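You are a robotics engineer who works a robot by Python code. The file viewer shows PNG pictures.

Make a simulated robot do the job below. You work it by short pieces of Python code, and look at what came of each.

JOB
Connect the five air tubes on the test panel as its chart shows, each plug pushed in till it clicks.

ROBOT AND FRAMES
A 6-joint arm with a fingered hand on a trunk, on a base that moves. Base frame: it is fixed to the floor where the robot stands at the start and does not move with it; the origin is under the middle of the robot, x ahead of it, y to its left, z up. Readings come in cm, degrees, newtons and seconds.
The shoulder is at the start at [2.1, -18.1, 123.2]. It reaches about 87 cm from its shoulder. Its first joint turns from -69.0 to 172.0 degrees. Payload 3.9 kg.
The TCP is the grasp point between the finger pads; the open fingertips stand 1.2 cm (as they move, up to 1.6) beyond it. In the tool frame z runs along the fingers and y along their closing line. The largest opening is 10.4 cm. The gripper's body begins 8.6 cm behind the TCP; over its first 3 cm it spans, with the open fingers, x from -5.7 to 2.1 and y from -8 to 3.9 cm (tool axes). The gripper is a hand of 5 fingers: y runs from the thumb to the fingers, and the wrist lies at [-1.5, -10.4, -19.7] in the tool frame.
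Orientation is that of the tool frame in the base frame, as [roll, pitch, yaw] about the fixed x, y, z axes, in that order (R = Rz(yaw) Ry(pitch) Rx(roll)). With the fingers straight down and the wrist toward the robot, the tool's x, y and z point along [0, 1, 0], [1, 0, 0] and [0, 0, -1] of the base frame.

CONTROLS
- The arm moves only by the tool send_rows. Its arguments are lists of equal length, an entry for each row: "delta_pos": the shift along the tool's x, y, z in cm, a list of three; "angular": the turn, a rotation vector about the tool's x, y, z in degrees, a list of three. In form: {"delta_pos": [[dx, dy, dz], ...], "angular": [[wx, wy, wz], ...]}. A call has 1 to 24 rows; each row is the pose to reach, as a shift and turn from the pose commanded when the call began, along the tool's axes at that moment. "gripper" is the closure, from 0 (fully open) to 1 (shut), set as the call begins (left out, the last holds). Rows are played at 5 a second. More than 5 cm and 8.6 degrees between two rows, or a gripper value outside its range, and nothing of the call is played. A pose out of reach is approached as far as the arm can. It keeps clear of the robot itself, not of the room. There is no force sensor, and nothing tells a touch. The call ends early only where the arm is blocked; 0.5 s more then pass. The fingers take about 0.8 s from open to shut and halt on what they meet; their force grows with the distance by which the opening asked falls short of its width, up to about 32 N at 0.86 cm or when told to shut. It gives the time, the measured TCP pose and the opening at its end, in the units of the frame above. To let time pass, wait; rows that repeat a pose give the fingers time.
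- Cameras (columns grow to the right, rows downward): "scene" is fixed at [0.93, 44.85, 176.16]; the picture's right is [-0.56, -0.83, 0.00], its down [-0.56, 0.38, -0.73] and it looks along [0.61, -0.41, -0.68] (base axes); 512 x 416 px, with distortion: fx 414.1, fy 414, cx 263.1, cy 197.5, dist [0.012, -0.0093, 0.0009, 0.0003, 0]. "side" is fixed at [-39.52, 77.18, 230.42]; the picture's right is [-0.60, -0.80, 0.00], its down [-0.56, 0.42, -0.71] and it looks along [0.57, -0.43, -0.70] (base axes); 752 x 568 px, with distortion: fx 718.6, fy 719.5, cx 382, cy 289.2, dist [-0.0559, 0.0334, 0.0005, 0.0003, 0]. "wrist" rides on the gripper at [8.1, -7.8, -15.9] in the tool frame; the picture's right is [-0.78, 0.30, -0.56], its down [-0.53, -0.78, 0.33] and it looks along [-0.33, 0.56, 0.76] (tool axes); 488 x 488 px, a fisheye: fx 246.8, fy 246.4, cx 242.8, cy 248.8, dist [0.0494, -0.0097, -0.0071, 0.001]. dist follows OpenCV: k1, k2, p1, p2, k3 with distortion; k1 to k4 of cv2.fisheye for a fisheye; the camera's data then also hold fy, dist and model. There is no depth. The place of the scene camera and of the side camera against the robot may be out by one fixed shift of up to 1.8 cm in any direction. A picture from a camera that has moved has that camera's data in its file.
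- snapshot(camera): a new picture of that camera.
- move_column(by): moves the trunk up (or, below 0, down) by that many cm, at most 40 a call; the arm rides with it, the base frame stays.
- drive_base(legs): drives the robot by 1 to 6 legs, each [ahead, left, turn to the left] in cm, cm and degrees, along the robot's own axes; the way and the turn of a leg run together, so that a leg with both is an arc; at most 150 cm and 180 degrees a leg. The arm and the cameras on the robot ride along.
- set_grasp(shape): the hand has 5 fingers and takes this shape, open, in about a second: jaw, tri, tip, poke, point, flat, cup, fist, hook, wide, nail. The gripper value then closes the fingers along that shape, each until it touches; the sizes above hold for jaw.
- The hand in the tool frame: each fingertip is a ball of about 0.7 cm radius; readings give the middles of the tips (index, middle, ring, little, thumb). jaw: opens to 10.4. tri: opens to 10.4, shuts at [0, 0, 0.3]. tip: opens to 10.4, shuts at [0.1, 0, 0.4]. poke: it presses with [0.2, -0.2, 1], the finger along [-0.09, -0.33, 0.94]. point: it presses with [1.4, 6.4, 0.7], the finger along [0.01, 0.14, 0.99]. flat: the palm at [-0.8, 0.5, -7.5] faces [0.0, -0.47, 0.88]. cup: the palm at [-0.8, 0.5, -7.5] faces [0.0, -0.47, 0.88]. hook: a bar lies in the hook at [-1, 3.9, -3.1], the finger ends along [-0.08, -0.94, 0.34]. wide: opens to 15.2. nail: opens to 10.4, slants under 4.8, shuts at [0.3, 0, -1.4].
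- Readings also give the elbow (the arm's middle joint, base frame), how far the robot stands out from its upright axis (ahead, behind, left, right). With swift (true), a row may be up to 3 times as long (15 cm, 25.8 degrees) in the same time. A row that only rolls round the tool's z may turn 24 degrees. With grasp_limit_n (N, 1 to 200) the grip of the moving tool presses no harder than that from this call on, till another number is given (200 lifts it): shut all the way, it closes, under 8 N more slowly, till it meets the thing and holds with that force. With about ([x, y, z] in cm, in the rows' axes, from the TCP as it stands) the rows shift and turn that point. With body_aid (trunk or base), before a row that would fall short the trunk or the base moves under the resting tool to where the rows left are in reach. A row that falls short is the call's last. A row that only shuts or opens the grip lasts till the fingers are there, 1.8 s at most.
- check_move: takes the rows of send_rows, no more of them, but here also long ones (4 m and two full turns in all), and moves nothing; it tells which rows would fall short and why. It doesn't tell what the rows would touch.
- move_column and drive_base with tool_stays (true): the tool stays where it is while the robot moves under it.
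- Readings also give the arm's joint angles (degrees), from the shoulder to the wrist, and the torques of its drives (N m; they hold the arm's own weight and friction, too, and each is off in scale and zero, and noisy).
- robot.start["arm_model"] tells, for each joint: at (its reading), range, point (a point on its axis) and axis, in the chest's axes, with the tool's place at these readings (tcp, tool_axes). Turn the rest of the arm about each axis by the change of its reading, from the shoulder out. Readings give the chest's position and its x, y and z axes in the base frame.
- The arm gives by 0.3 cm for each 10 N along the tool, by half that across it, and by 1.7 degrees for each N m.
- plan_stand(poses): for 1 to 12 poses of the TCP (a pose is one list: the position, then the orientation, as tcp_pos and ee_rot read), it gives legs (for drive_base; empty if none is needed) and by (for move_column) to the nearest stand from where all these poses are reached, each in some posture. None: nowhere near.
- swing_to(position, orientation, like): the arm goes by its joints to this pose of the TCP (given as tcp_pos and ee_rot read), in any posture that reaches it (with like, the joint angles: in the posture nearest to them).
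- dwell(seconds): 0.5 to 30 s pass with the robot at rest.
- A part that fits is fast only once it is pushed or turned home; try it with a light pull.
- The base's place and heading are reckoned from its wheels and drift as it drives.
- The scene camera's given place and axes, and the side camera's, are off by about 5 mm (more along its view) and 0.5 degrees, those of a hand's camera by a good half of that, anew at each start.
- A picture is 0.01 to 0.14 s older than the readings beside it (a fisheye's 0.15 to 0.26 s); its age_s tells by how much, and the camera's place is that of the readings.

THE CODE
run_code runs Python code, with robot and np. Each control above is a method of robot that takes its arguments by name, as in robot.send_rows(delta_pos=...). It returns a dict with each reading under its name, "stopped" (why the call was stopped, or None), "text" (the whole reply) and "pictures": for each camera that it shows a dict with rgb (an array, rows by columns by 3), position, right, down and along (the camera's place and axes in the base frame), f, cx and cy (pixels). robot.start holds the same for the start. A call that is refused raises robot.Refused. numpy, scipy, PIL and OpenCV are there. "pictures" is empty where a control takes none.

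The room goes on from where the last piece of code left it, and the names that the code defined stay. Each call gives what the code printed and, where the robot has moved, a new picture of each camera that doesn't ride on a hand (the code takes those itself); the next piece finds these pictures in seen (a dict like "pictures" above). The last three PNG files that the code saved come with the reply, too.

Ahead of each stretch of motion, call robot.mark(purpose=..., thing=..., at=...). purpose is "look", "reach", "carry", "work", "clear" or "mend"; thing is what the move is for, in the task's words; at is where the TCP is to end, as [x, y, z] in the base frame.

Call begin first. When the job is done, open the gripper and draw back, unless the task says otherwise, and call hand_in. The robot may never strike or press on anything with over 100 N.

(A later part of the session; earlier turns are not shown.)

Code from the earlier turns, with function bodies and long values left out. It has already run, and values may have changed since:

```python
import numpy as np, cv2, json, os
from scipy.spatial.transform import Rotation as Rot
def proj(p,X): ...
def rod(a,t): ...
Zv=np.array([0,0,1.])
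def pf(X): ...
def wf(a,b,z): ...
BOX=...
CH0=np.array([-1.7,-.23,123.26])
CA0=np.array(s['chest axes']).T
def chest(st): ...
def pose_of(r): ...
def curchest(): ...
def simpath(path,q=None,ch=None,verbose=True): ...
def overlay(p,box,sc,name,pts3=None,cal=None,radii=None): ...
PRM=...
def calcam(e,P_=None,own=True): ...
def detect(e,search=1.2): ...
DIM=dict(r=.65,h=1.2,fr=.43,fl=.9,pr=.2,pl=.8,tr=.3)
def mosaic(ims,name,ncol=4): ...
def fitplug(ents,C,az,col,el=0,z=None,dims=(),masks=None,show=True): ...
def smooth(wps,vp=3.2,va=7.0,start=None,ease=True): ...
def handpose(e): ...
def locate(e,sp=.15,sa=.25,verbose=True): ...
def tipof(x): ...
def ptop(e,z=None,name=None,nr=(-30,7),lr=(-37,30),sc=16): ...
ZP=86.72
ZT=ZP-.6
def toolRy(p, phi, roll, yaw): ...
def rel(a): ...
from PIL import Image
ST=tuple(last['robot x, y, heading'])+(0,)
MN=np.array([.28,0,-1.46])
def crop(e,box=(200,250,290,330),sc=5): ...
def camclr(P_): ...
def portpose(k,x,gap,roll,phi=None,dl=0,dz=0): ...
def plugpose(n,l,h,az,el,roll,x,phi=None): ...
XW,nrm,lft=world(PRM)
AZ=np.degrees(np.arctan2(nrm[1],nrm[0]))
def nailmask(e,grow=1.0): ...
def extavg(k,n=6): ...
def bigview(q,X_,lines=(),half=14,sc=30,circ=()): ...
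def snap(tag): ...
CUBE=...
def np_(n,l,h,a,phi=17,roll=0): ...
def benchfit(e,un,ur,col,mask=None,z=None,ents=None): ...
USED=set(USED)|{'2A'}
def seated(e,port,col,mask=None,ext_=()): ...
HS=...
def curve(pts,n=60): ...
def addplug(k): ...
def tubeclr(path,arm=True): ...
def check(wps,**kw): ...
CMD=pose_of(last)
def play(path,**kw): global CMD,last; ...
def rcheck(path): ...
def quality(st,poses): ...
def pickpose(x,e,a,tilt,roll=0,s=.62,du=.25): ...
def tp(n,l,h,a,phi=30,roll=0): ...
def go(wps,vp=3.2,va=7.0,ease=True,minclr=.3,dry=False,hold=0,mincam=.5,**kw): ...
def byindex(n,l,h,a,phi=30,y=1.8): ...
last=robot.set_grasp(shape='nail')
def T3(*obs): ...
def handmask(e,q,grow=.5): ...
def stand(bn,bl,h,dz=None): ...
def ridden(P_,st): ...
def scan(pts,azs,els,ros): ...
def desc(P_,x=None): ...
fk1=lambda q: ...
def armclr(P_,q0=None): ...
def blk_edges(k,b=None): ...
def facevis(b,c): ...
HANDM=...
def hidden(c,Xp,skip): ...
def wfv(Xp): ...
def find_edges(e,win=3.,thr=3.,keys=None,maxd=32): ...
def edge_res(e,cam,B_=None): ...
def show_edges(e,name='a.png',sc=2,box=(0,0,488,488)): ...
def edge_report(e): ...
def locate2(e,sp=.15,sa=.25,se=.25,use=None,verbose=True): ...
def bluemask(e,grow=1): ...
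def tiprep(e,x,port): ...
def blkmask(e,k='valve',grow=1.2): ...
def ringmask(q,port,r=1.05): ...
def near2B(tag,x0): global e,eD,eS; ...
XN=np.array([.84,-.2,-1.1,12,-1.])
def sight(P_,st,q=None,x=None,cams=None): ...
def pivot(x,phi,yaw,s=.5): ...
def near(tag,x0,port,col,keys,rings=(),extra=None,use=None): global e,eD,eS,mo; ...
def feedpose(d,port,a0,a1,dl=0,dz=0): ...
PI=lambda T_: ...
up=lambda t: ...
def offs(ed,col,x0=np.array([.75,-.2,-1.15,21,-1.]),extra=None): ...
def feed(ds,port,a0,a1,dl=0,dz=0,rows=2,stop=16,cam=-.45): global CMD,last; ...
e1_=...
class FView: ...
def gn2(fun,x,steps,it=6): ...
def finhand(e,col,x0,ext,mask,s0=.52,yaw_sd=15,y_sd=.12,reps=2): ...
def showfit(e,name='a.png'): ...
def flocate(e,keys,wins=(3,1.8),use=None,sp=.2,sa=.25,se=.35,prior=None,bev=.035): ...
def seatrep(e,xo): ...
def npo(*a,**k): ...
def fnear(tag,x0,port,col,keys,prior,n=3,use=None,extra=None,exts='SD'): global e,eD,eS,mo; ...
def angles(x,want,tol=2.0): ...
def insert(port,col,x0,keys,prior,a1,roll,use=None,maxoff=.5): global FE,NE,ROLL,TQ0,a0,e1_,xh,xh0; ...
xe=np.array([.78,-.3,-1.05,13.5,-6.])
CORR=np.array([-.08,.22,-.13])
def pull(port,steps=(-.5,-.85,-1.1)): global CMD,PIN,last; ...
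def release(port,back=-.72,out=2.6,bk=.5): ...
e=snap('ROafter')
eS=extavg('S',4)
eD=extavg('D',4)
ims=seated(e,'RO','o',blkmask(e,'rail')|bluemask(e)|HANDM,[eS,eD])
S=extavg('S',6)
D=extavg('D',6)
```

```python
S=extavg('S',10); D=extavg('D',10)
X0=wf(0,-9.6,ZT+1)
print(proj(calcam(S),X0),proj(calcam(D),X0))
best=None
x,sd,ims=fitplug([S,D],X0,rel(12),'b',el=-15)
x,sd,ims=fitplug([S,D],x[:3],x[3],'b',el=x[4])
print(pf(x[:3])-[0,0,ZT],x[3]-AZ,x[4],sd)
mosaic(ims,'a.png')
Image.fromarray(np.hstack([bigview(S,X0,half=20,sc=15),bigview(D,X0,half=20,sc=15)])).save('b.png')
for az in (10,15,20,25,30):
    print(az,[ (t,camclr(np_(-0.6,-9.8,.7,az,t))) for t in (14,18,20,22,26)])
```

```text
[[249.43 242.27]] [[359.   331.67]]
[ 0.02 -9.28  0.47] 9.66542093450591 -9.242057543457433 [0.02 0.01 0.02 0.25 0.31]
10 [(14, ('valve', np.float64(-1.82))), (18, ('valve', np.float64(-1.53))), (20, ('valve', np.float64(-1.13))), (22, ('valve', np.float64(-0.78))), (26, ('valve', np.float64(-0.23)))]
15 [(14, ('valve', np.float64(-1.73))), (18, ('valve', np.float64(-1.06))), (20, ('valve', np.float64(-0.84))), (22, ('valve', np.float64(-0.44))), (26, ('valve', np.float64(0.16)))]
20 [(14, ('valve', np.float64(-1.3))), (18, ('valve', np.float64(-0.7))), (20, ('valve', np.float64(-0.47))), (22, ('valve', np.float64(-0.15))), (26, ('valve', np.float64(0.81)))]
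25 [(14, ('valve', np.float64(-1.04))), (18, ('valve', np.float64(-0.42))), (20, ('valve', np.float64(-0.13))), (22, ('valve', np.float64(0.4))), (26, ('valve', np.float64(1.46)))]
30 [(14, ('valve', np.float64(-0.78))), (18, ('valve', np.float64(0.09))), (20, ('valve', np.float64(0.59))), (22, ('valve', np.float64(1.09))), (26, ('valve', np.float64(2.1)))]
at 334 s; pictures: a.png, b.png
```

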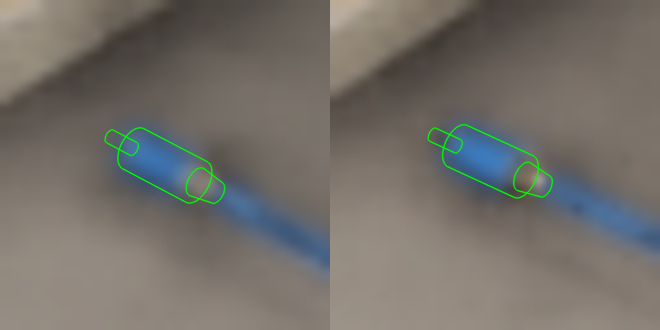

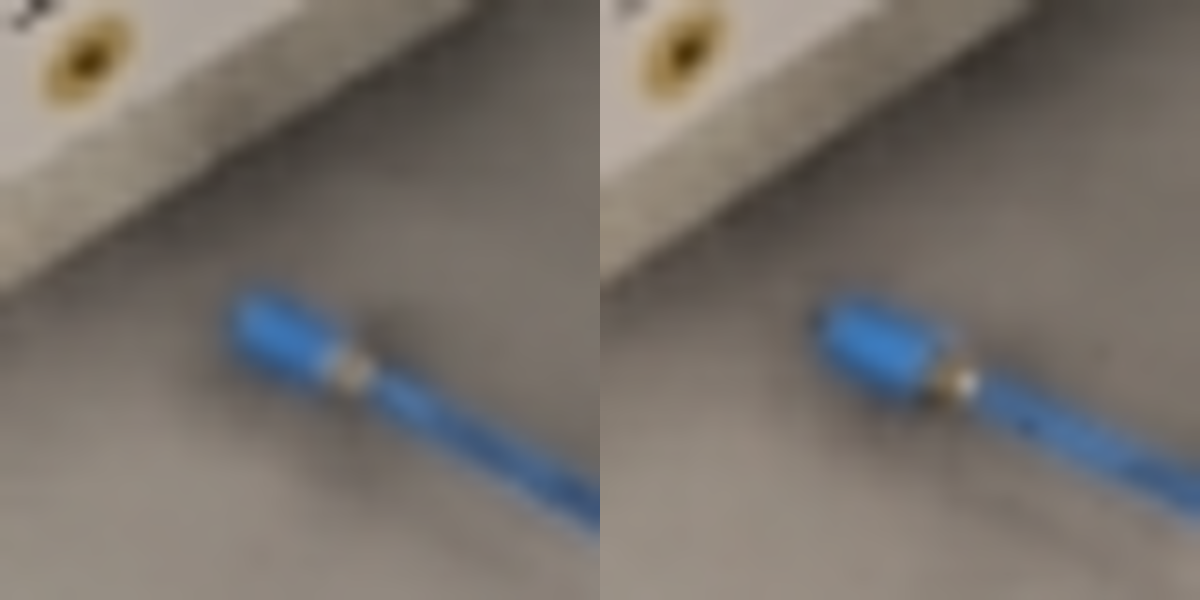

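```python
print(CUBE.min(0),CUBE.max(0))
TUBES={'o1':curve([(-3,-19.2,11.3),(-10,-19.4,10.8),(-17,-20.5,10.8),(-22,-20,14),(-17,-16.5,20.5),(-10,-14.3,24),(-3,-13.6,25.3)]),
       'b1':curve([(-3,-14.4,11.3),(-10,-14,10),(-17,-13.3,7.5),(-20.5,-12.3,5),(-16,-11.5,3.3),(-9,-10.6,2.2),(-2,-9.5,1)])}
Ps=[np_(-1.2,-6.5,.7,25,18),np_(-.7,-9.2,.7,22,26),np_(-1.5,-9.2,3.5,22,26),plugpose(-5,-5,20,10,0,15,xe),plugpose(-6,-10,32,0,0,45,xe),portpose('RC',xe,1.2,70,15),portpose('RC',xe,-1.2,70,17.3),portpose('RC',xe,-1.2,76,17.3),portpose('RC',xe,-1.2,62,17.3)]
for dz in (0,4,7,9,11):
    sc,q=quality(ST[:3]+(dz,),Ps); print(dz,sc.round(0))
    if dz==7: print(q.round(0))
print([camclr(p) for p in Ps])
for ro in (55,62,66,70,76): print(ro,camclr(portpose('RC',xe,-1.2,ro,17.3)),camclr(portpose('RC',xe,-1.2,ro,15)),sight(portpose('RC',xe,.5,ro,15),ST[:3]+(7,)))
```

```text
[  6.62 -10.15 -18.56] [ 10.38  -6.45 -14.84]
0 [ 23.  20.  20. -50. -50.   2.   1.   4. -50.]
4 [ 21.  18.  17. -50. -50.   7.   6.   9.   3.]
7 [ 20.  17.  16. -50. -50.  11.  10.  12.   7.]
[[  30.    3.    0.   64.  -33.  -72.   94.]
 [  26.    7.    0.   67.  -32.  -66.  101.]
 [  25.    7.    0.   74.  -31.  -72.   97.]
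 [  45.    4.    0.   84.  -24. -116.   94.]
 [  54.   31.    0.   99.   43. -116.  134.]
 [  39.   57.    0.   75.   80. -104.  122.]
 [  46.   52.    0.   69.   72. -105.  120.]
 [  46.   53.    0.   66.   79. -103.  119.]
 [  46.   50.    0.   73.   63. -108.  121.]]
9 [ 20.  17.  15. -50. -50.  13.  12.  14.   9.]
11 [ 20.  17.  15.   0. -50.  15.  14.  16.  11.]
[('valve', np.float64(-0.05)), ('valve', np.float64(1.17)), ('nest', np.float64(2.73)), ('panel', np.float64(3.54)), ('panel', np.float64(3.99)), ('panel', np.float64(3.53)), ('panel', np.float64(2.22)), ('panel', np.float64(3.37)), ('panel', np.float64(1.12))]
55 ('panel', np.float64(0.46)) ('panel', np.float64(-0.14)) [-0.2, 0.6, -0.3, 0.6]
62 ('panel', np.float64(1.12)) ('panel', np.float64(0.55)) [0.1, 0.6, -0.0, 0.6]
66 ('panel', np.float64(1.54)) ('panel', np.float64(1.09)) [0.2, 0.6, 0.1, 0.6]
70 ('panel', np.float64(2.22)) ('panel', np.float64(1.92)) [0.3, 0.7, 0.2, 0.6]
76 ('panel', np.float64(3.37)) ('wall', np.float64(2.87)) [0.4, 0.7, 0.4, 0.7]
at 334 s; pictures: none, as the robot has not moved
```

```python
st11=ST[:3]+(10,)
ch=chest(st11)
P0=(CMD[0]+[0,0,10],CMD[1])
print([camclr((CMD[0]+[0,0,z],CMD[1])) for z in (0,3,6,10)])
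wps=[np_(-5,-10,34,3,24,50),np_(-6.5,-5.5,25,12,34,15),np_(-4,-7,12,20,30,0),np_(-1.8,-9.2,3.6,22,26)]
path=smooth(wps,start=P0); rows,q=simpath(path,ch=ch)
print(len(path),min((camclr(p) for p in path),key=lambda c:c[1]),tubeclr(path,arm=False))
for i in range(0,len(path),2): print(i,(pf(path[i][0])-[0,0,ZT]).round(1),rows[i,:6].round(0),rows[i,7:12].round(1))
robot.mark(purpose='reach',thing='free blue plug of the tube on VALVE 2A',at=[float(v) for v in wps[-1][0]])
old=pose_of(last); last=robot.move_column(by=10); print(last['text'])
ST=ST[:3]+(10,); CMD=pose_of(last); print(CMD[0]-old[0],np.degrees(Rot.from_matrix(CMD[1]@old[1].T).as_rotvec()),chest(ST))
```

```text
[('panel', np.float64(2.09)), ('panel', np.float64(2.09)), ('panel', np.float64(2.09)), ('panel', np.float64(2.08))]
q_end [ 24.   6.  70. -32. -67. 100.] err 3.92 armclr 8.8 handclr 0.3 smin 5.4 maxstep 14 margin -1
19 ('panel', np.float64(2.31)) {'o1': (1.4, 10, 13), 'b1': (0.0, 16, 7)}
0 [ -2.9 -14.7  35.4] [  45.   54.   86.   83. -105.  137.] [ 8.8  2.7  5.4  1.1 10.1]
2 [ -3.7 -12.2  34.3] [  44.   49.   97.   69. -110.  140.] [10.4  3.4  5.8  8.3  4.9]
4 [-4.5 -9.4 32.9] [  44.   37.  104.   47. -116.  136.] [12.6  4.   6.1 12.1 -1. ]
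6 [-5.  -7.7 29.8] [  42.   24.  107.   19. -116.  121.] [15.   3.2  6.6 14.5 -1. ]
8 [-5.5 -6.3 26.4] [  37.   11.  106.   -8. -116.  105.] [17.1  2.7  7.7 12.9 -1. ]
10 [-5.5 -5.5 22.2] [  31.    4.  103.  -25. -104.   97.] [15.   2.7  9.5  6.5 11.2]
12 [-4.5 -6.2 16.4] [ 26.   3.  97. -29. -91.  96.] [13.4  3.5 10.3  6.2 23.7]
14 [-3.3 -7.1 10.4] [ 22.   3.  88. -33. -80.  96.] [12.4  2.  10.2  5.4 26.3]
16 [-2.  -8.5  4.8] [ 23.   5.  77. -32. -71.  99.] [10.7  0.7  9.6  5.8 28.4]
18 [-1.3 -9.2  2.2] [ 24.   6.  70. -32. -67. 100.] [ 9.8  0.6  9.2  1.7 29.3]
clock: 335.7
tcp_pos: [64.65, 0.16, 121.54]
ee_rot: [-104.4, -0.4, -11.8]
finger_gap: 2.56
shape: nail
fingertips: [[0.17, 2.02, -1.42], [-0.83, -0.32, -4.72], [-2.45, -0.67, -5.46], [-3.55, -0.87, -6.23], [0.18, -2.01, -1.5]]
joint angles: [45.7, 51.2, 0.0, 82.9, 80.5, -106.3, 135.7]
joint torques: [13.96, 10.02, 0.85, 5.01, -0.04, 0.37, 0.11]
elbow: [31.87, -15.81, 121.1]
trunk travel left (down, up): [-43.8, 1.9]
robot x, y, heading: [-2.55, 16.65, 24.4]
stands out: [55.4, 32.1, 28.6, 59.8]
chest position: [-5.02, 15.09, 133.5]
chest axes: [[0.9117, 0.4109, -0.0024], [-0.4109, 0.9117, 0.0041], [0.0038, -0.0027, 1.0]]
[ 0.03 -0.23 10.05] [0.02 0.1  0.2 ] (array([ -4.  ,  15.74, 133.26]), array([[ 0.91, -0.41,  0.04],
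       [ 0.41,  0.91,  0.01],
       [-0.04,  0.  ,  1.  ]]))
at 336 s; pictures: scene, side
```

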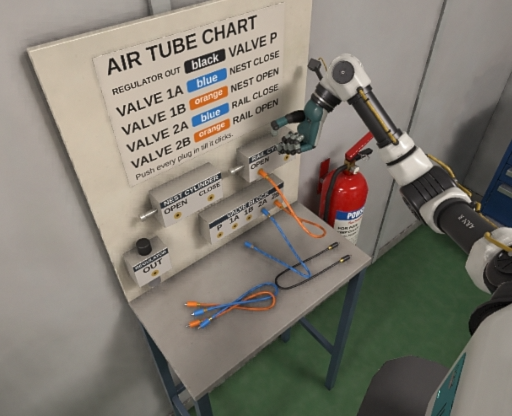

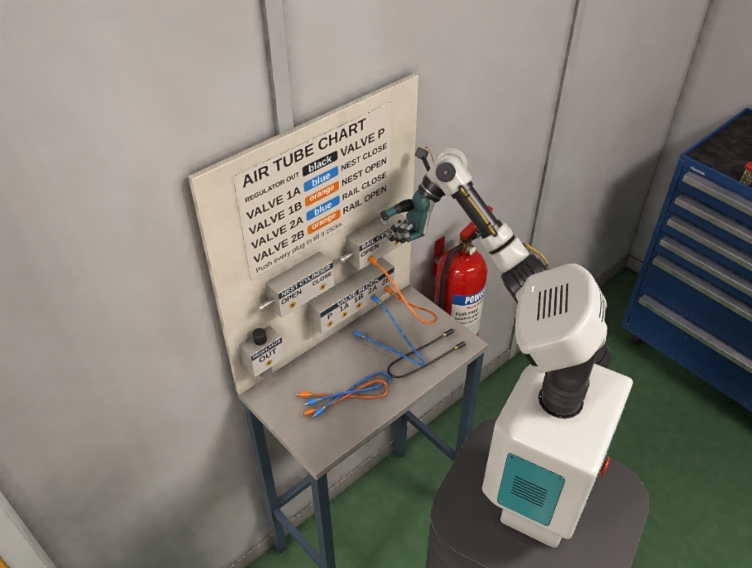

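```python
e=snap('up1'); Image.fromarray(cv2.resize(e['rgb'],None,fx=2,fy=2,interpolation=cv2.INTER_CUBIC)).save('a.png')
wps=[np_(-4.5,-10,33.5,3,32,52),np_(-5.5,-6,27,10,44,22),np_(-4.5,-6,14,20,32,0),np_(-2.2,-9.2,3.8,22,27)]
path=smooth(wps); rows,q=simpath(path)
print(len(path),min((camclr(p) for p in path),key=lambda c:c[1]),tubeclr(path,arm=True))
for i in range(0,len(path),1): print(i,(pf(path[i][0])-[0,0,ZT]).round(1),rows[i,:6].round(0),rows[i,6:12].round(1),tubeclr([path[i]],arm=False))
```

```text
q_end [ 23.   6.  68. -33. -65. 102.] err 0.00 armclr 8.8 handclr 0.5 smin 5.6 maxstep 14 margin -1
19 ('panel', np.float64(2.29)) {'o1': (1.0, 10, 13), 'b1': (0.0, 17, 7)}
0 [ -2.8 -14.7  35.3] [  45.   51.   84.   79. -106.  136.] [0.  8.8 2.6 5.6 1.9 8.8] {'o1': (7.1, 0, 12), 'b1': (20.2, 0, 12)}
1 [ -3.  -13.6  34.8] [  43.   50.   89.   74. -106.  138.] [0.  9.8 2.8 5.9 5.7 9.3] {'o1': (6.5, 0, 12), 'b1': (19.8, 0, 12)}
2 [ -3.2 -12.2  34.1] [  41.   47.   96.   66. -107.  141.] [ 0.  11.2  3.1  6.1  8.2  8.1] {'o1': (5.7, 0, 12), 'b1': (19.4, 0, 12)}
3 [ -3.5 -10.8  33.5] [  40.   42.  101.   55. -110.  142.] [ 0.  12.7  3.4  6.2 10.5  5. ] {'o1': (5.2, 0, 12), 'b1': (19.0, 0, 12)}
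4 [-3.8 -9.5 32.7] [  39.   35.  105.   43. -114.  140.] [ 0.  14.1  3.6  6.3 12.8  1.2] {'o1': (4.7, 0, 12), 'b1': (18.6, 0, 12)}
5 [-4.  -8.5 31.5] [  38.   28.  107.   29. -116.  134.] [ 0.  15.4  3.7  6.3 13.9 -0.8] {'o1': (4.1, 0, 12), 'b1': (17.9, 0, 12)}
6 [-4.1 -7.7 30.1] [  37.   22.  107.   15. -115.  127.] [ 0.  16.6  3.   6.7 13.7 -0.1] {'o1': (3.3, 0, 12), 'b1': (17.0, 0, 12)}
7 [-4.3 -7.  28.6] [  35.   16.  107.    2. -112.  120.] [ 0.  17.8  2.5  7.4 13.2  2.8] {'o1': (2.8, 0, 12), 'b1': (16.1, 0, 12)}
8 [-4.5 -6.3 27.2] [  33.   10.  106.  -10. -107.  114.] [ 0.  17.8  2.6  8.3 12.   7.6] {'o1': (2.4, 0, 13), 'b1': (15.3, 0, 12)}
9 [-4.5 -5.8 25.2] [  30.    6.  105.  -19. -102.  109.] [ 0.  16.7  2.5  9.1  8.7 13.3] {'o1': (1.7, 0, 13), 'b1': (14.0, 0, 17)}
10 [-4.4 -5.7 22.6] [ 28.   4. 102. -24. -96. 105.] [ 0.  15.5  2.1  9.7  5.4 18.7] {'o1': (1.0, 0, 13), 'b1': (11.8, 0, 17)}
11 [-4.2 -5.8 19.6] [ 25.   3.  98. -27. -91. 102.] [ 0.  14.6  2.5 10.1  5.1 23.8] {'o1': (2.0, 0, 7), 'b1': (9.4, 0, 17)}
12 [-4.1 -5.9 16.5] [ 24.   2.  94. -31. -86.  99.] [ 0.  14.   3.2 10.3  5.3 24.8] {'o1': (2.7, 0, 6), 'b1': (7.0, 0, 17)}
13 [-3.8 -6.1 13.6] [ 22.   1.  90. -34. -81.  97.] [ 0.  13.6  2.7 10.2  5.  24.4] {'o1': (4.3, 0, 6), 'b1': (4.7, 0, 17)}
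14 [-3.4 -6.6 10.7] [ 21.   2.  85. -35. -77.  97.] [ 0.  13.   2.2 10.   4.7 25. ] {'o1': (5.5, 0, 5), 'b1': (2.3, 0, 17)}
15 [-2.8 -7.5  7.9] [ 21.   3.  80. -34. -73.  99.] [ 0.  12.1  0.6  9.7  5.  26.4] {'o1': (5.3, 0, 17), 'b1': (0.4, 0, 19)}
16 [-2.3 -8.3  5.1] [ 22.   5.  74. -33. -69. 100.] [ 0.  11.2  0.6  9.4  5.6 27.7] {'o1': (4.9, 0, 7), 'b1': (0.1, 0, 7)}
17 [-1.8 -9.   3.1] [ 22.   5.  70. -33. -67. 101.] [ 0.  10.7  0.6  9.1  4.5 28.5] {'o1': (4.6, 0, 7), 'b1': (0.0, 0, 7)}
18 [-1.7 -9.2  2.4] [ 23.   6.  68. -33. -65. 102.] [ 0.  10.4  0.5  9.   1.7 28.7] {'o1': (4.6, 0, 7), 'b1': (0.2, 0, 4)}
at 336 s; pictures: a.png
```

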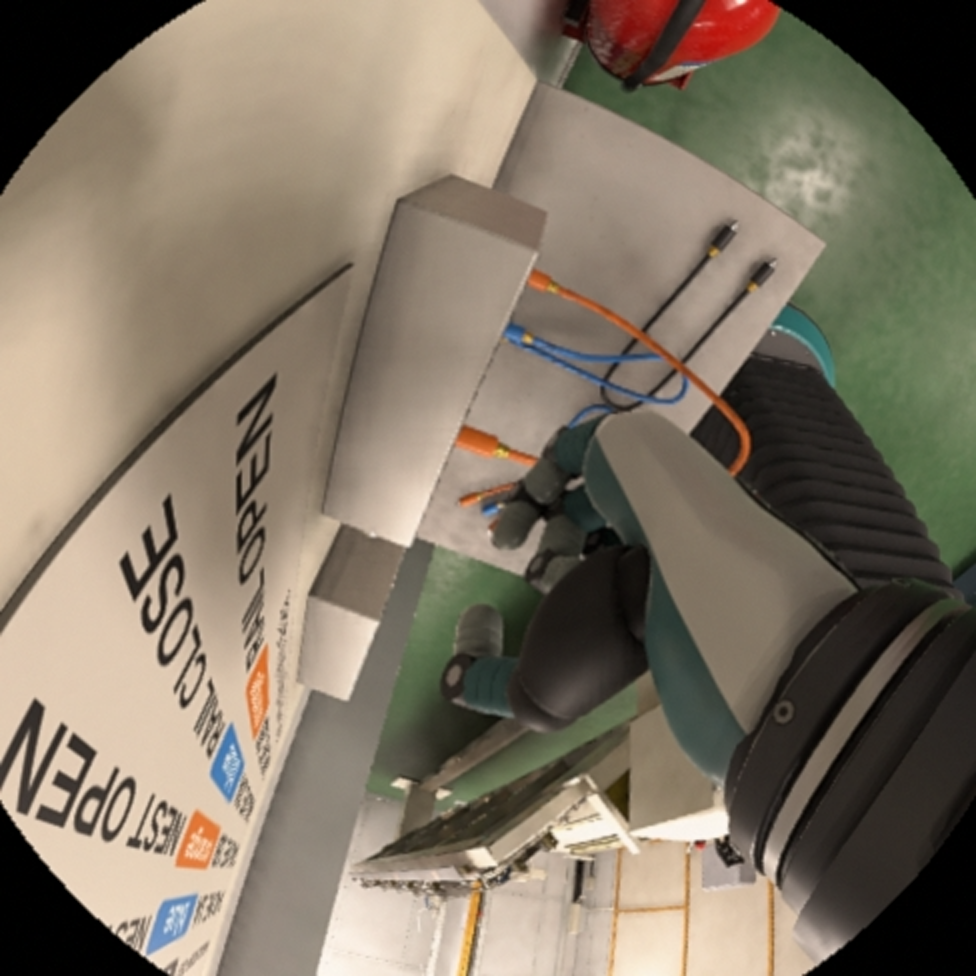

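```python
Rz_=rod(Zv,np.radians(ST[2])); c_,Rc_=curchest(); CH10=Rz_.T@(c_-[ST[0],ST[1],0]); CA10=Rz_.T@Rc_
def chest(st):
    x,y,h,dz=st; Rz=rod(Zv,np.radians(h)); t=np.clip(dz/10,0,1.2)
    Ra=Rot.from_rotvec(Rot.from_matrix(CA10@CA0.T).as_rotvec()*t).as_matrix()@CA0
    return Rz@(CH0+(CH10-CH0)*dz/10)+[x,y,0],Rz@Ra
wps=[np_(-4.5,-10,33,3,38,54),np_(-5.5,-5.3,27,10,48,22),np_(-5,-5.3,14,20,32,0),np_(-2.1,-8.8,3.9,20,27)]
path=check(wps,hold=2); rows,q=simpath(path,verbose=False); t=rcheck(path)
assert rows[:,11].min()>1.5 and rows[:,9].min()>2.5 and rows[:,8].min()>.3
play(path,gripper=.76)
e=snap('b1pre'); Image.fromarray(cv2.resize(e['rgb'],None,fx=2,fy=2,interpolation=cv2.INTER_CUBIC)).save('a.png')
```

```text
q_end [ 24.   5.  67. -35. -67. 104.] err 0.00 armclr 8.9 handclr 0.7 smin 5.6 maxstep 15 margin 3
rows 21 cam ('panel', np.float64(2.41))
cam ('panel', np.float64(2.41)) tubes {'o1': (1.7, 10, 13), 'b1': (0.4, 17, 7)}
check: every row is in reach | fingertips at the last pose, as now bent (base frame): [[65.7, 4.4, 90.0], [62.5, 5.4, 92.6], [60.6, 5.0, 92.4], [59.4, 4.6, 92.6], [63.9, 8.0, 90.1]]
t 340.0 stop None tcp [65.23  6.36 88.75] err(n,l,z) [ 0.02 -0.07  0.15] rot err [-0.36 -0.07  0.07] gap 2.56 tips [0.17, 2.02, -1.42] [0.18, -2.01, -1.5]
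   q [23.2, 4.8, 0.0, 67.7, -34.9, -67.1, 103.5] tq [14.14, 1.98, 0.52, 7.29, -1.36, 0.22, 0.11]
at 340 s; pictures: scene, side, a.png
```

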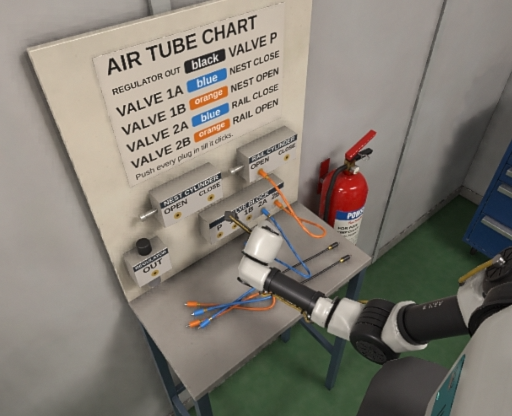

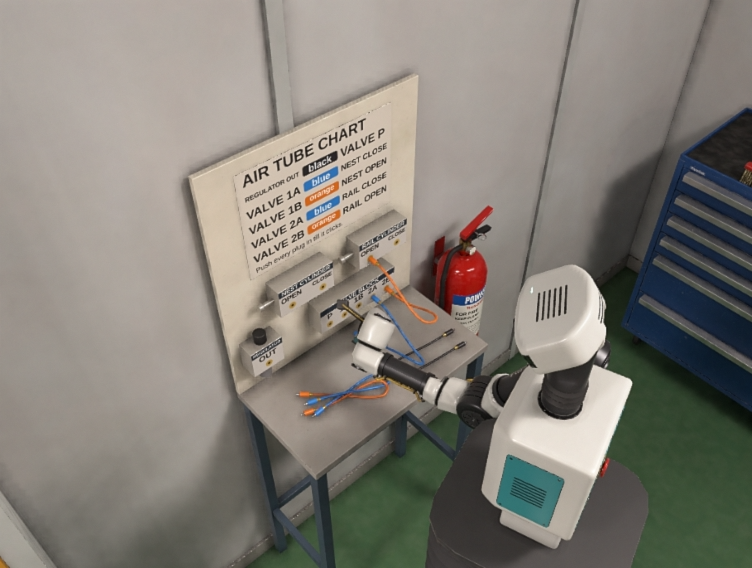

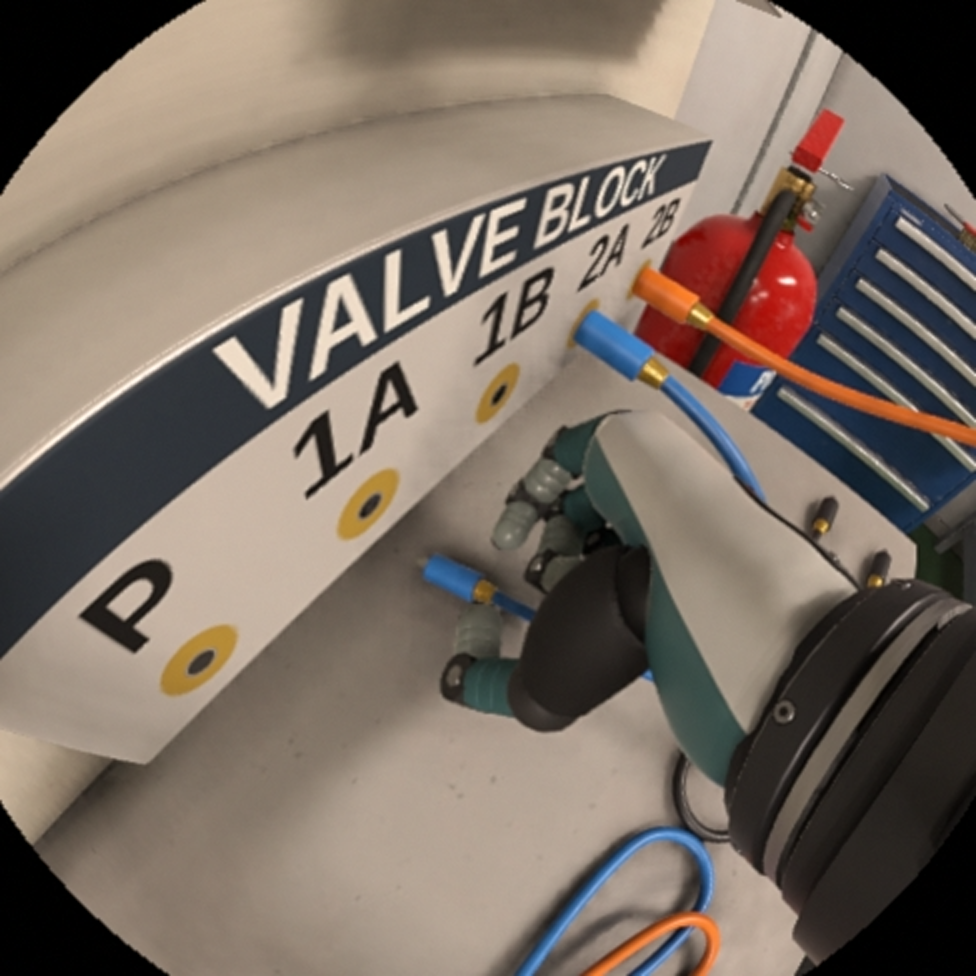

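```python
detect(e,search=2.5); locate(e); print(e['rings'].keys())
hp_,hR=handpose(e); print('hand-cmd',pf(hp_)-pf(e['cmd'][0]))
x,ims=benchfit(e,(214,283),(238,294),'b',mask=nailmask(e),z=ZP+.08)
x2=np.r_[x]
for i in range(2): x2,sd,ims2=fitplug([e,S,D],x2[:3],x2[3],'b',el=x2[4],masks={e['tag']:nailmask(e)})
print(pf(x2[:3])-[0,0,ZT],x2[3]-AZ,x2[4],sd)
mosaic(ims+ims2,'a.png'); tq0=e['tq']
```

```text
locate ['P', '1A', '1B'] res px 0.01 corr [-0.07  0.13 -0.07 -0.06  0.03 -0.04] hand-cmd(n,l,z) [-0.05  0.05  0.08] [-0.42 -0.03  0.03]
dict_keys(['P', '1A', '1B'])
hand-cmd [-0.05  0.05  0.08]
plug n,l,h [-0.17 -9.15  0.73] dir 7.4 el -11.5
[-0.19 -9.12  0.82] 7.140610510380765 -12.190275909367092 [0.01 0.01 0.02 0.13 0.24]
at 340 s; pictures: a.png
```

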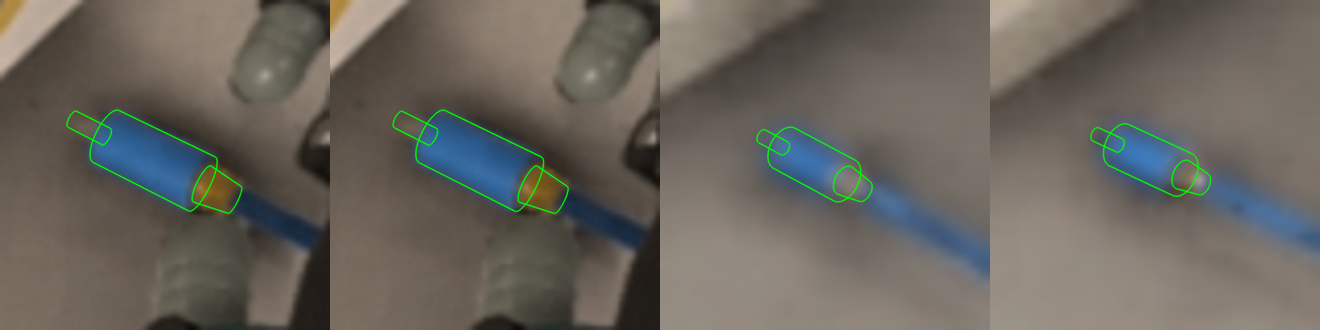

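```python
tq0=e['tq']
wps=[np_(-1.0,-9.0,1.6,20,27),np_(-0.95,-8.6,.9,20,26,-1),np_(-1.35,-6.3,.88,23,22,-1.5),np_(-1.95,-4.2,.86,25,18,-1.5)]
path=check(wps,vp=1.3,va=3.5,hold=2); print([round(camclr(p)[1],2) for p in path]); rows,q=simpath(path,verbose=False); print(rows[:,8].round(2))
assert min(camclr(p)[1] for p in path)>.2 and rows[:,9].min()>2.5
robot.mark(purpose='reach',thing='free blue plug of the tube on VALVE 2A',at=[float(v) for v in wps[-1][0]])
play(path,gripper=.76)
e=snap('b1sl'); detect(e,search=2.5); locate(e)
Image.fromarray(cv2.resize(e['rgb'],None,fx=2,fy=2,interpolation=cv2.INTER_CUBIC)).save('a.png')
```

```text
q_end [ 29.   0.  54. -40. -66. 100.] err 0.00 armclr 7.9 handclr 0.2 smin 8.1 maxstep 4 margin 23
rows 11 cam ('valve', np.float64(0.99))
cam ('valve', np.float64(0.99)) tubes {'o1': (5.1, 0, 7), 'b1': (-0.5, 3, 16)}
[np.float64(3.12), np.float64(3.11), np.float64(2.1), np.float64(1.4), np.float64(1.15), np.float64(1.05), np.float64(0.99), np.float64(1.48), np.float64(1.72), np.float64(1.72), np.float64(1.72)]
[0.96 1.26 1.33 0.56 0.23 0.2  0.18 0.18 0.18 0.18 0.18]
t 342.3 stop None tcp [64.61 10.8  85.62] err(n,l,z) [-0.08 -0.09  0.11] rot err [-0.23 -0.03  0.09] gap 2.56 tips [0.17, 2.02, -1.42] [0.18, -2.01, -1.5]
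   q [29.2, -0.1, 0.0, 54.6, -40.3, -66.6, 99.8] tq [16.08, 0.05, 0.91, 7.09, -1.42, 0.23, 0.14]
locate ['P', '1A', '1B'] res px 0.07 corr [ 0.03  0.16 -0.07 -0.22 -0.02 -0.17] hand-cmd(n,l,z) [-0.06 -0.    0.07] [-0.45 -0.05 -0.07]
at 342 s; pictures: scene, side, a.png
```

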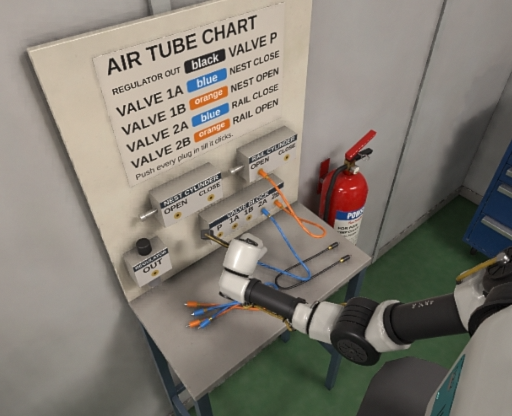

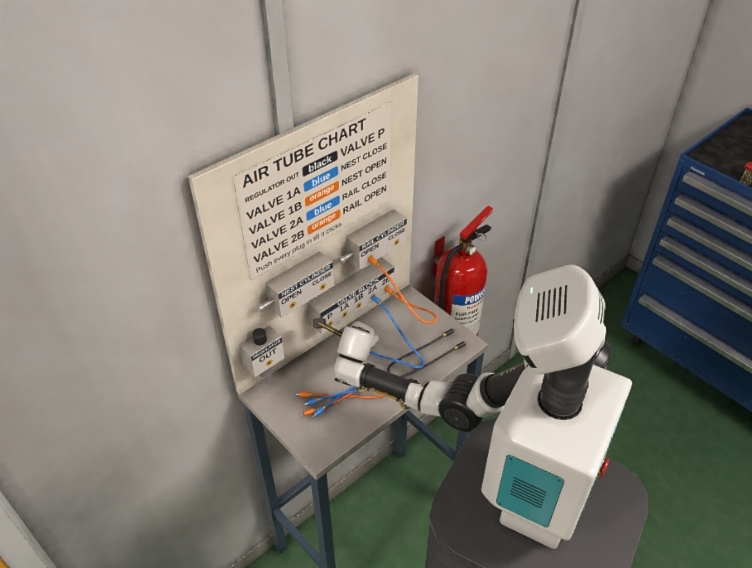

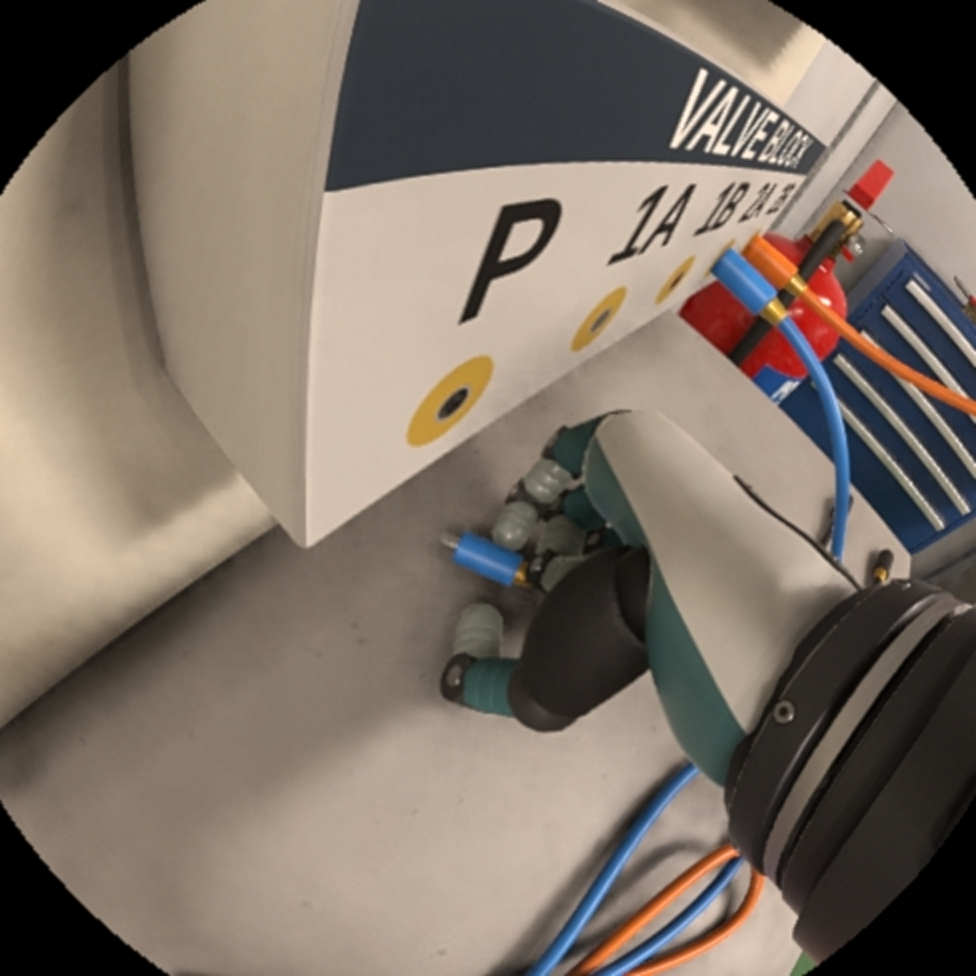

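```python
x,ims=benchfit(e,(229,273),(258,286),'b',mask=nailmask(e),z=ZP+.17)
seatrep(e,x); mosaic(ims+[cv2.resize(crop(e,(205,245,285,325),5),(330,330))],'a.png')
P_=pickpose(x,e,(x[3]-AZ),18,roll=-1.5,s=.6,du=-.3); print(pf(P_[0])-pf(CMD[0]),camclr(P_))
```

```text
plug n,l,h [-1.18 -4.7   0.8 ] dir 15.0 el -14.9
tips h [0.93 0.88] F -2.1 plug ahead 0.67 left -0.52 up -0.11 yaw diff 9.9
[ 0.14 -0.6  -0.3 ] ('valve', np.float64(0.17))
at 342 s; pictures: a.png
```

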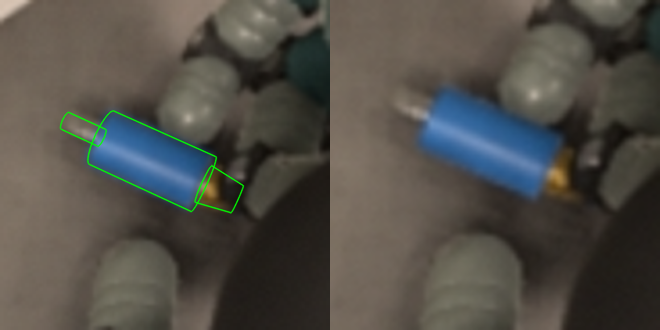

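```python
hp_,hR=handpose(e); dv=hp_-e['cmd'][0]
P_=np_(-1.8,-4.45,.52,20,18,-1.5); P_=(P_[0]-dv,P_[1]); print(camclr(P_))
tq0=e['tq']; mid=smooth([P_],1,3,ease=False)
play(mid+[P_]*2,gripper=.76)
e=snap('b1seat'); detect(e,search=2.5); locate(e)
x,ims=benchfit(e,(229,273),(258,286),'b',mask=nailmask(e),z=ZP+.17)
seatrep(e,x); mosaic(ims+[cv2.resize(crop(e,(205,245,285,325),5),(330,330))],'a.png')
```

```text
('valve', np.float64(0.89))
t 343.5 stop None tcp [64.95 10.52 85.4 ] err(n,l,z) [ 0.02 -0.14  0.31] rot err [-0.19  0.12  0.03] gap 2.61 tips [0.17, 2.02, -1.42] [0.16, -2.01, -1.57]
   q [31.8, -0.3, 0.0, 49.8, -41.9, -68.4, 105.6] tq [14.52, 0.36, 0.75, 5.84, -0.99, 0.2, 0.14]
locate ['P', '1A'] res px 0.0 corr [-0.12  0.23 -0.06  0.02  0.03 -0.07] hand-cmd(n,l,z) [-0.09  0.11  0.25] [-0.17  0.15 -0.05]
plug n,l,h [-1.2  -4.65  0.7 ] dir 19.0 el -7.6
tips h [0.68 0.71] F 2.9 plug ahead 0.53 left -0.33 up 0.00 yaw diff 0.9
at 344 s; pictures: scene, side, a.png
```

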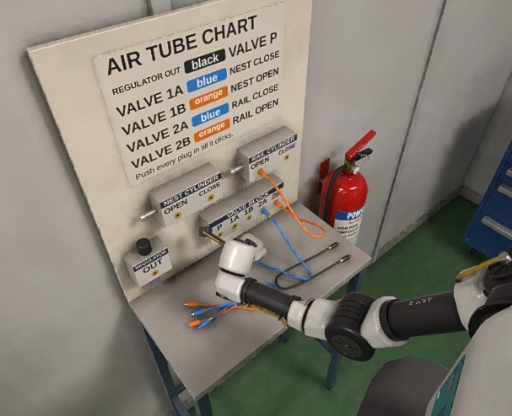

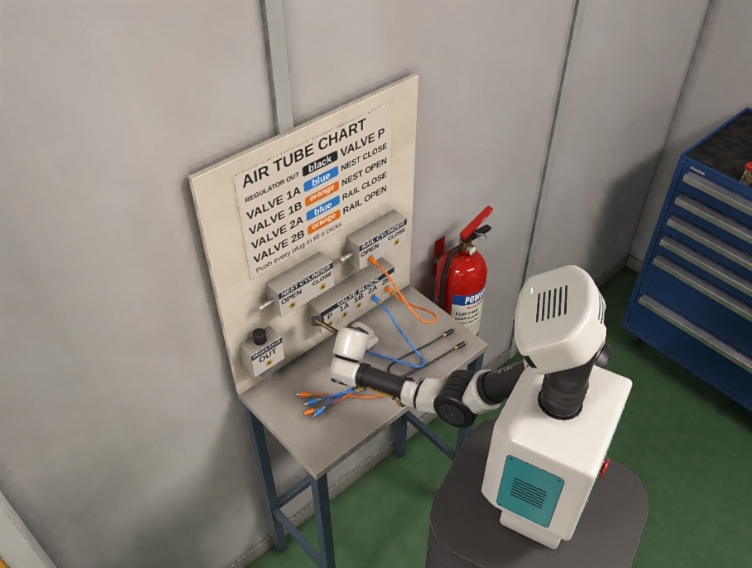

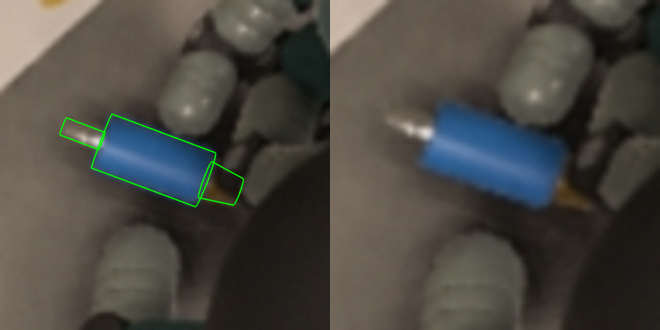

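```python
CORR=np.array([-.08,.15,-.1]); xe=np.array([.9,-.3,-1.25,13,-4.])
def endpose(port,roll,x=None,gap=1.15,phi=15,yaw=-5.5):
    x=xe if x is None else x
    R_=toolRy(nrm,phi,roll,yaw); return XW[port]-gap*nrm-R_@tipof(x)-CORR,R_
Pc=(CMD[0]-[0,0,.12],CMD[1])
Pend=endpose('RC',70)
def carryRC(Pc):
    w0=(Pc[0]+[0,0,2.2]-.3*nrm,Pc[1])
    p1=smooth([w0],.9,7,start=Pc,ease=False)
    wps=[np_(-4.6,-4.8,13,18,30,0),np_(-5.5,-5.3,27,10,48,22),np_(-4.8,-10,33.3,3,38,54),np_(-4.5,-17,33,0,24,67),np_(-4.6,-21.6,29,0,17,70),Pend]
    return p1+smooth(wps,3.0,7,start=w0)+[Pend]*2
path=carryRC(Pc); rows,q=simpath(path); print(len(path),min((camclr(p) for p in path),key=lambda c:c[1]),tubeclr(path)); rcheck(path)
for i in range(0,len(path),2): print(i,desc(path[i],xe),rows[i,:6].round(0),rows[i,7:12].round(1),tubeclr([path[i]],arm=False)['o1'])
```

```text
q_end [  37.   53.   72.   76. -102.  118.] err 0.00 armclr 7.3 handclr 0.4 smin 4.8 maxstep 16 margin 3
27 ('valve', np.float64(0.93)) {'o1': (1.9, 11, 13), 'b1': (0.6, 0, 17)}
check: every row is in reach | fingertips at the last pose, as now bent (base frame): [[64.3, -8.5, 109.6], [62.9, -10.6, 112.9], [61.1, -10.8, 113.5], [59.9, -11.2, 114.0], [64.5, -7.2, 113.4]]
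0 [-1.2 -4.1  1.  24.1  4.9 -1.9] [ 31.  -0.  51. -41. -69. 105.] [ 7.3  0.4  7.8  1.3 22.7] (10.3, 0, 7)
2 [-1.4 -4.1  2.5 24.1  4.9 -1.9] [ 30.  -0.  55. -41. -71. 103.] [ 7.7  1.2  8.3  1.9 22.6] (9.8, 0, 7)
4 [-2.  -4.2  5.2 23.6  8.  -1.7] [ 28.  -1.  64. -40. -74. 101.] [ 9.   1.2  9.3  6.7 22.4] (9.2, 0, 7)
6 [-3.4 -4.4 10.9 22.5 14.4 -1.3] [ 24.  -1.  80. -39. -79.  99.] [11.9  2.2 10.1  7.2 21.9] (7.9, 0, 4)
8 [-4.1 -4.7 16.6 17.7 21.8  3.9] [ 23.  -0.  91. -35. -85. 100.] [13.7  3.3 10.3  5.4 22.5] (4.4, 0, 6)
10 [-4.5 -5.  22.3  9.  28.8 13.6] [ 25.   1. 100. -28. -92. 105.] [15.2  2.9 10.   4.2 23.1] (2.3, 0, 13)
12 [-4.7 -5.6 27.4 -1.  32.5 25.7] [  29.    5.  107.  -20. -100.  112.] [17.4  3.1  9.   5.5 15.1] (2.3, 0, 13)
14 [-4.4 -7.5 30.3 -8.7 27.5 39.5] [  33.   16.  110.    2. -110.  124.] [18.8  2.8  7.2 12.2  5.2] (3.0, 0, 12)
16 [ -4.1  -9.5  32.8 -13.8  20.4  51.9] [  34.   30.  111.   30. -112.  141.] [16.8  3.7  6.  14.4  3.3] (3.9, 0, 12)
18 [ -3.8 -13.6  33.5 -12.2  12.7  61.5] [  32.   50.  106.   61. -100.  148.] [14.4  3.9  5.5 15.4 15. ] (4.6, 0, 12)
20 [ -3.7 -18.5  32.   -6.7   7.1  67.9] [ 30.  60.  93.  80. -93. 135.] [12.   3.8  4.9  7.2 21.5] (6.8, 0, 12)
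22 [ -3.5 -22.   27.9  -2.6   2.9  69.8] [ 33.  57.  80.  81. -98. 122.] [10.4  3.1  4.9  7.1 17.5] (8.7, 0, 11)
24 [ -3.  -22.8  25.4  -2.4  -0.6  69.8] [  37.   53.   72.   76. -102.  118.] [ 9.2  2.4  4.8  2.2 13.4] (8.0, 0, 11)
26 [ -3.  -22.8  25.4  -2.4  -0.6  69.8] [  37.   53.   72.   76. -102.  118.] [ 9.2  2.4  4.8  0.  13.4] (8.0, 0, 11)
at 344 s; pictures: scene, side
```

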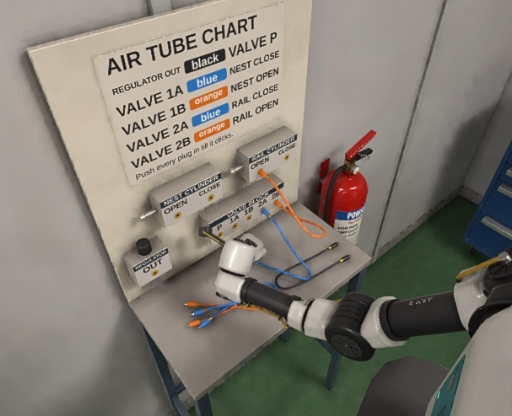

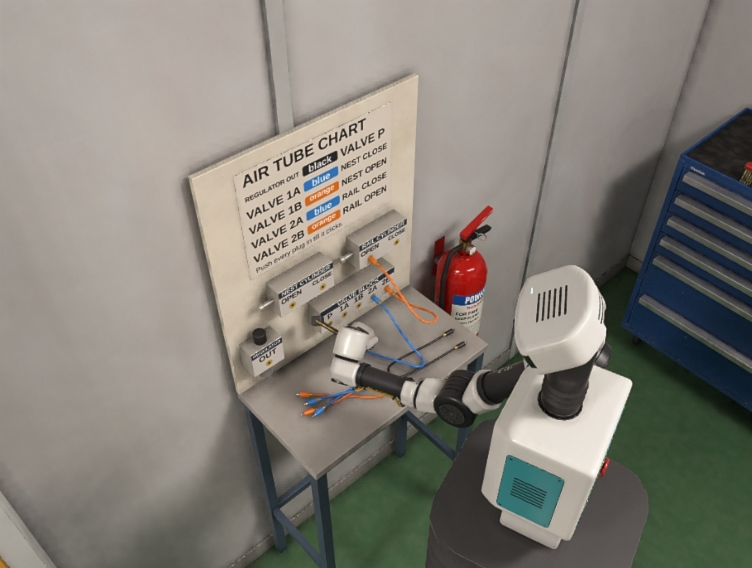

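```python
robot.mark(purpose='reach',thing='free blue plug of the tube on VALVE 2A',at=[float(v) for v in Pc[0]])
play([Pc],gripper=1.0,grasp_limit_n=5)
e=snap('b1close'); xg,ims=offs(e,'b',x0=np.array([.85,-.25,-1.25,18,-2.])); mosaic(list(ims) if isinstance(ims,list) else [ims],'a.png')
```

```text
t 344.2 stop None tcp [65.05 10.65 85.34] err(n,l,z) [ 0.13 -0.02  0.37] rot err [0.07 0.03 0.09] gap 1.66 tips [0.29, 1.26, -1.38] [0.29, -1.58, -1.68]
   q [31.9, -0.4, 0.0, 49.4, -41.9, -68.1, 105.8] tq [13.77, 1.4, 0.84, 4.89, -0.95, -0.08, 0.03]
b1close C [ 0.47  0.34 -1.04] phi 24.9 yaw 1.0 s 0.37 off [-0.16  0.49  0.33] tip [ 2.37  0.37 -0.16] rms 1.04
b1close C [ 0.46  0.34 -1.05] phi 26.8 yaw 1.4 s 0.38 off [-0.17  0.49  0.31] tip [ 2.33  0.39 -0.11] rms 1.06
at 344 s; pictures: scene, side, a.png
```

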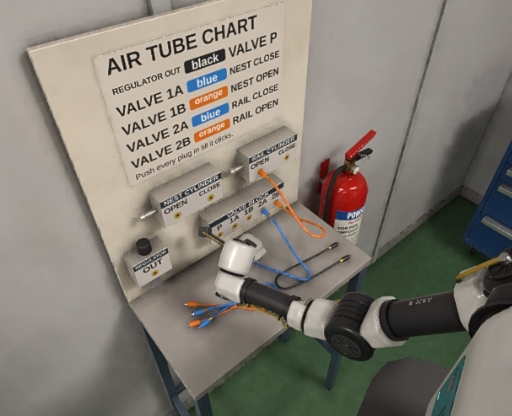

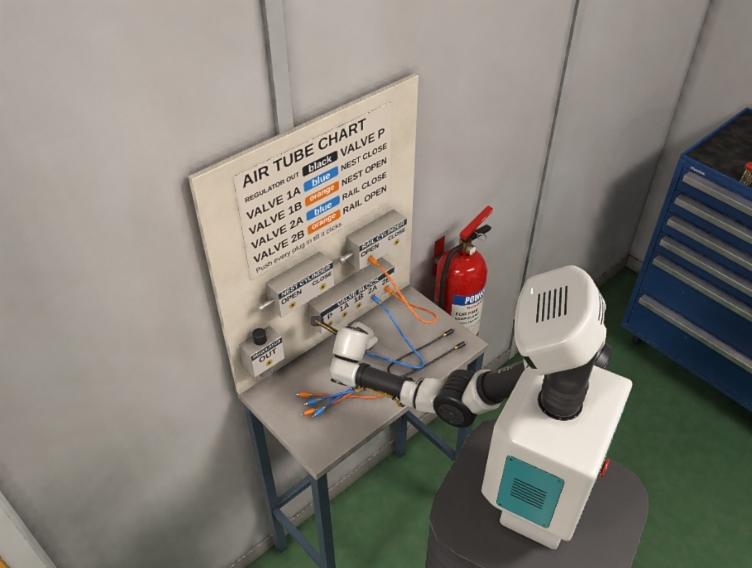

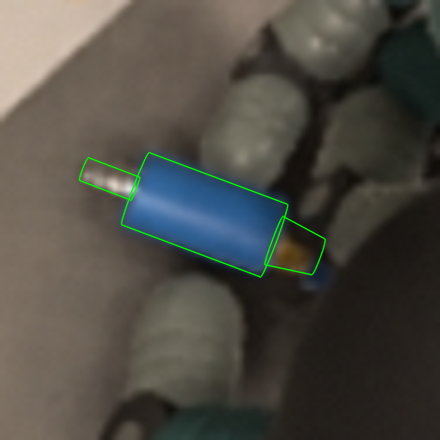

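```python
play([Pc]*4,gripper=1.0,grasp_limit_n=5)
e=snap('b1close2'); xg,ims=offs(e,'b',x0=np.array([.75,-.25,-1.25,20,-2.])); mosaic(list(ims) if isinstance(ims,list) else [ims],'a.png')
```

```text
t 345.6 stop None tcp [65.07 10.6  85.3 ] err(n,l,z) [ 0.15 -0.07  0.33] rot err [-0.1  -0.06  0.13] gap 0.78 tips [0.31, 0.95, -1.33] [0.26, -1.42, -1.61]
   q [31.9, -0.3, 0.0, 49.4, -42.0, -68.0, 105.8] tq [13.08, 0.89, 0.77, 5.39, -0.82, -0.18, 0.04]
b1close2 C [ 0.65 -0.23 -1.32] phi 30.3 yaw 1.7 s 0.39 off [ 0.03 -0.   -0.04] tip [ 2.46 -0.17 -0.26] rms 1.04
b1close2 C [ 0.63 -0.22 -1.31] phi 31.2 yaw 2.1 s 0.38 off [ 0.02  0.   -0.04] tip [ 2.43 -0.14 -0.22] rms 1.04
at 346 s; pictures: scene, side, a.png
```

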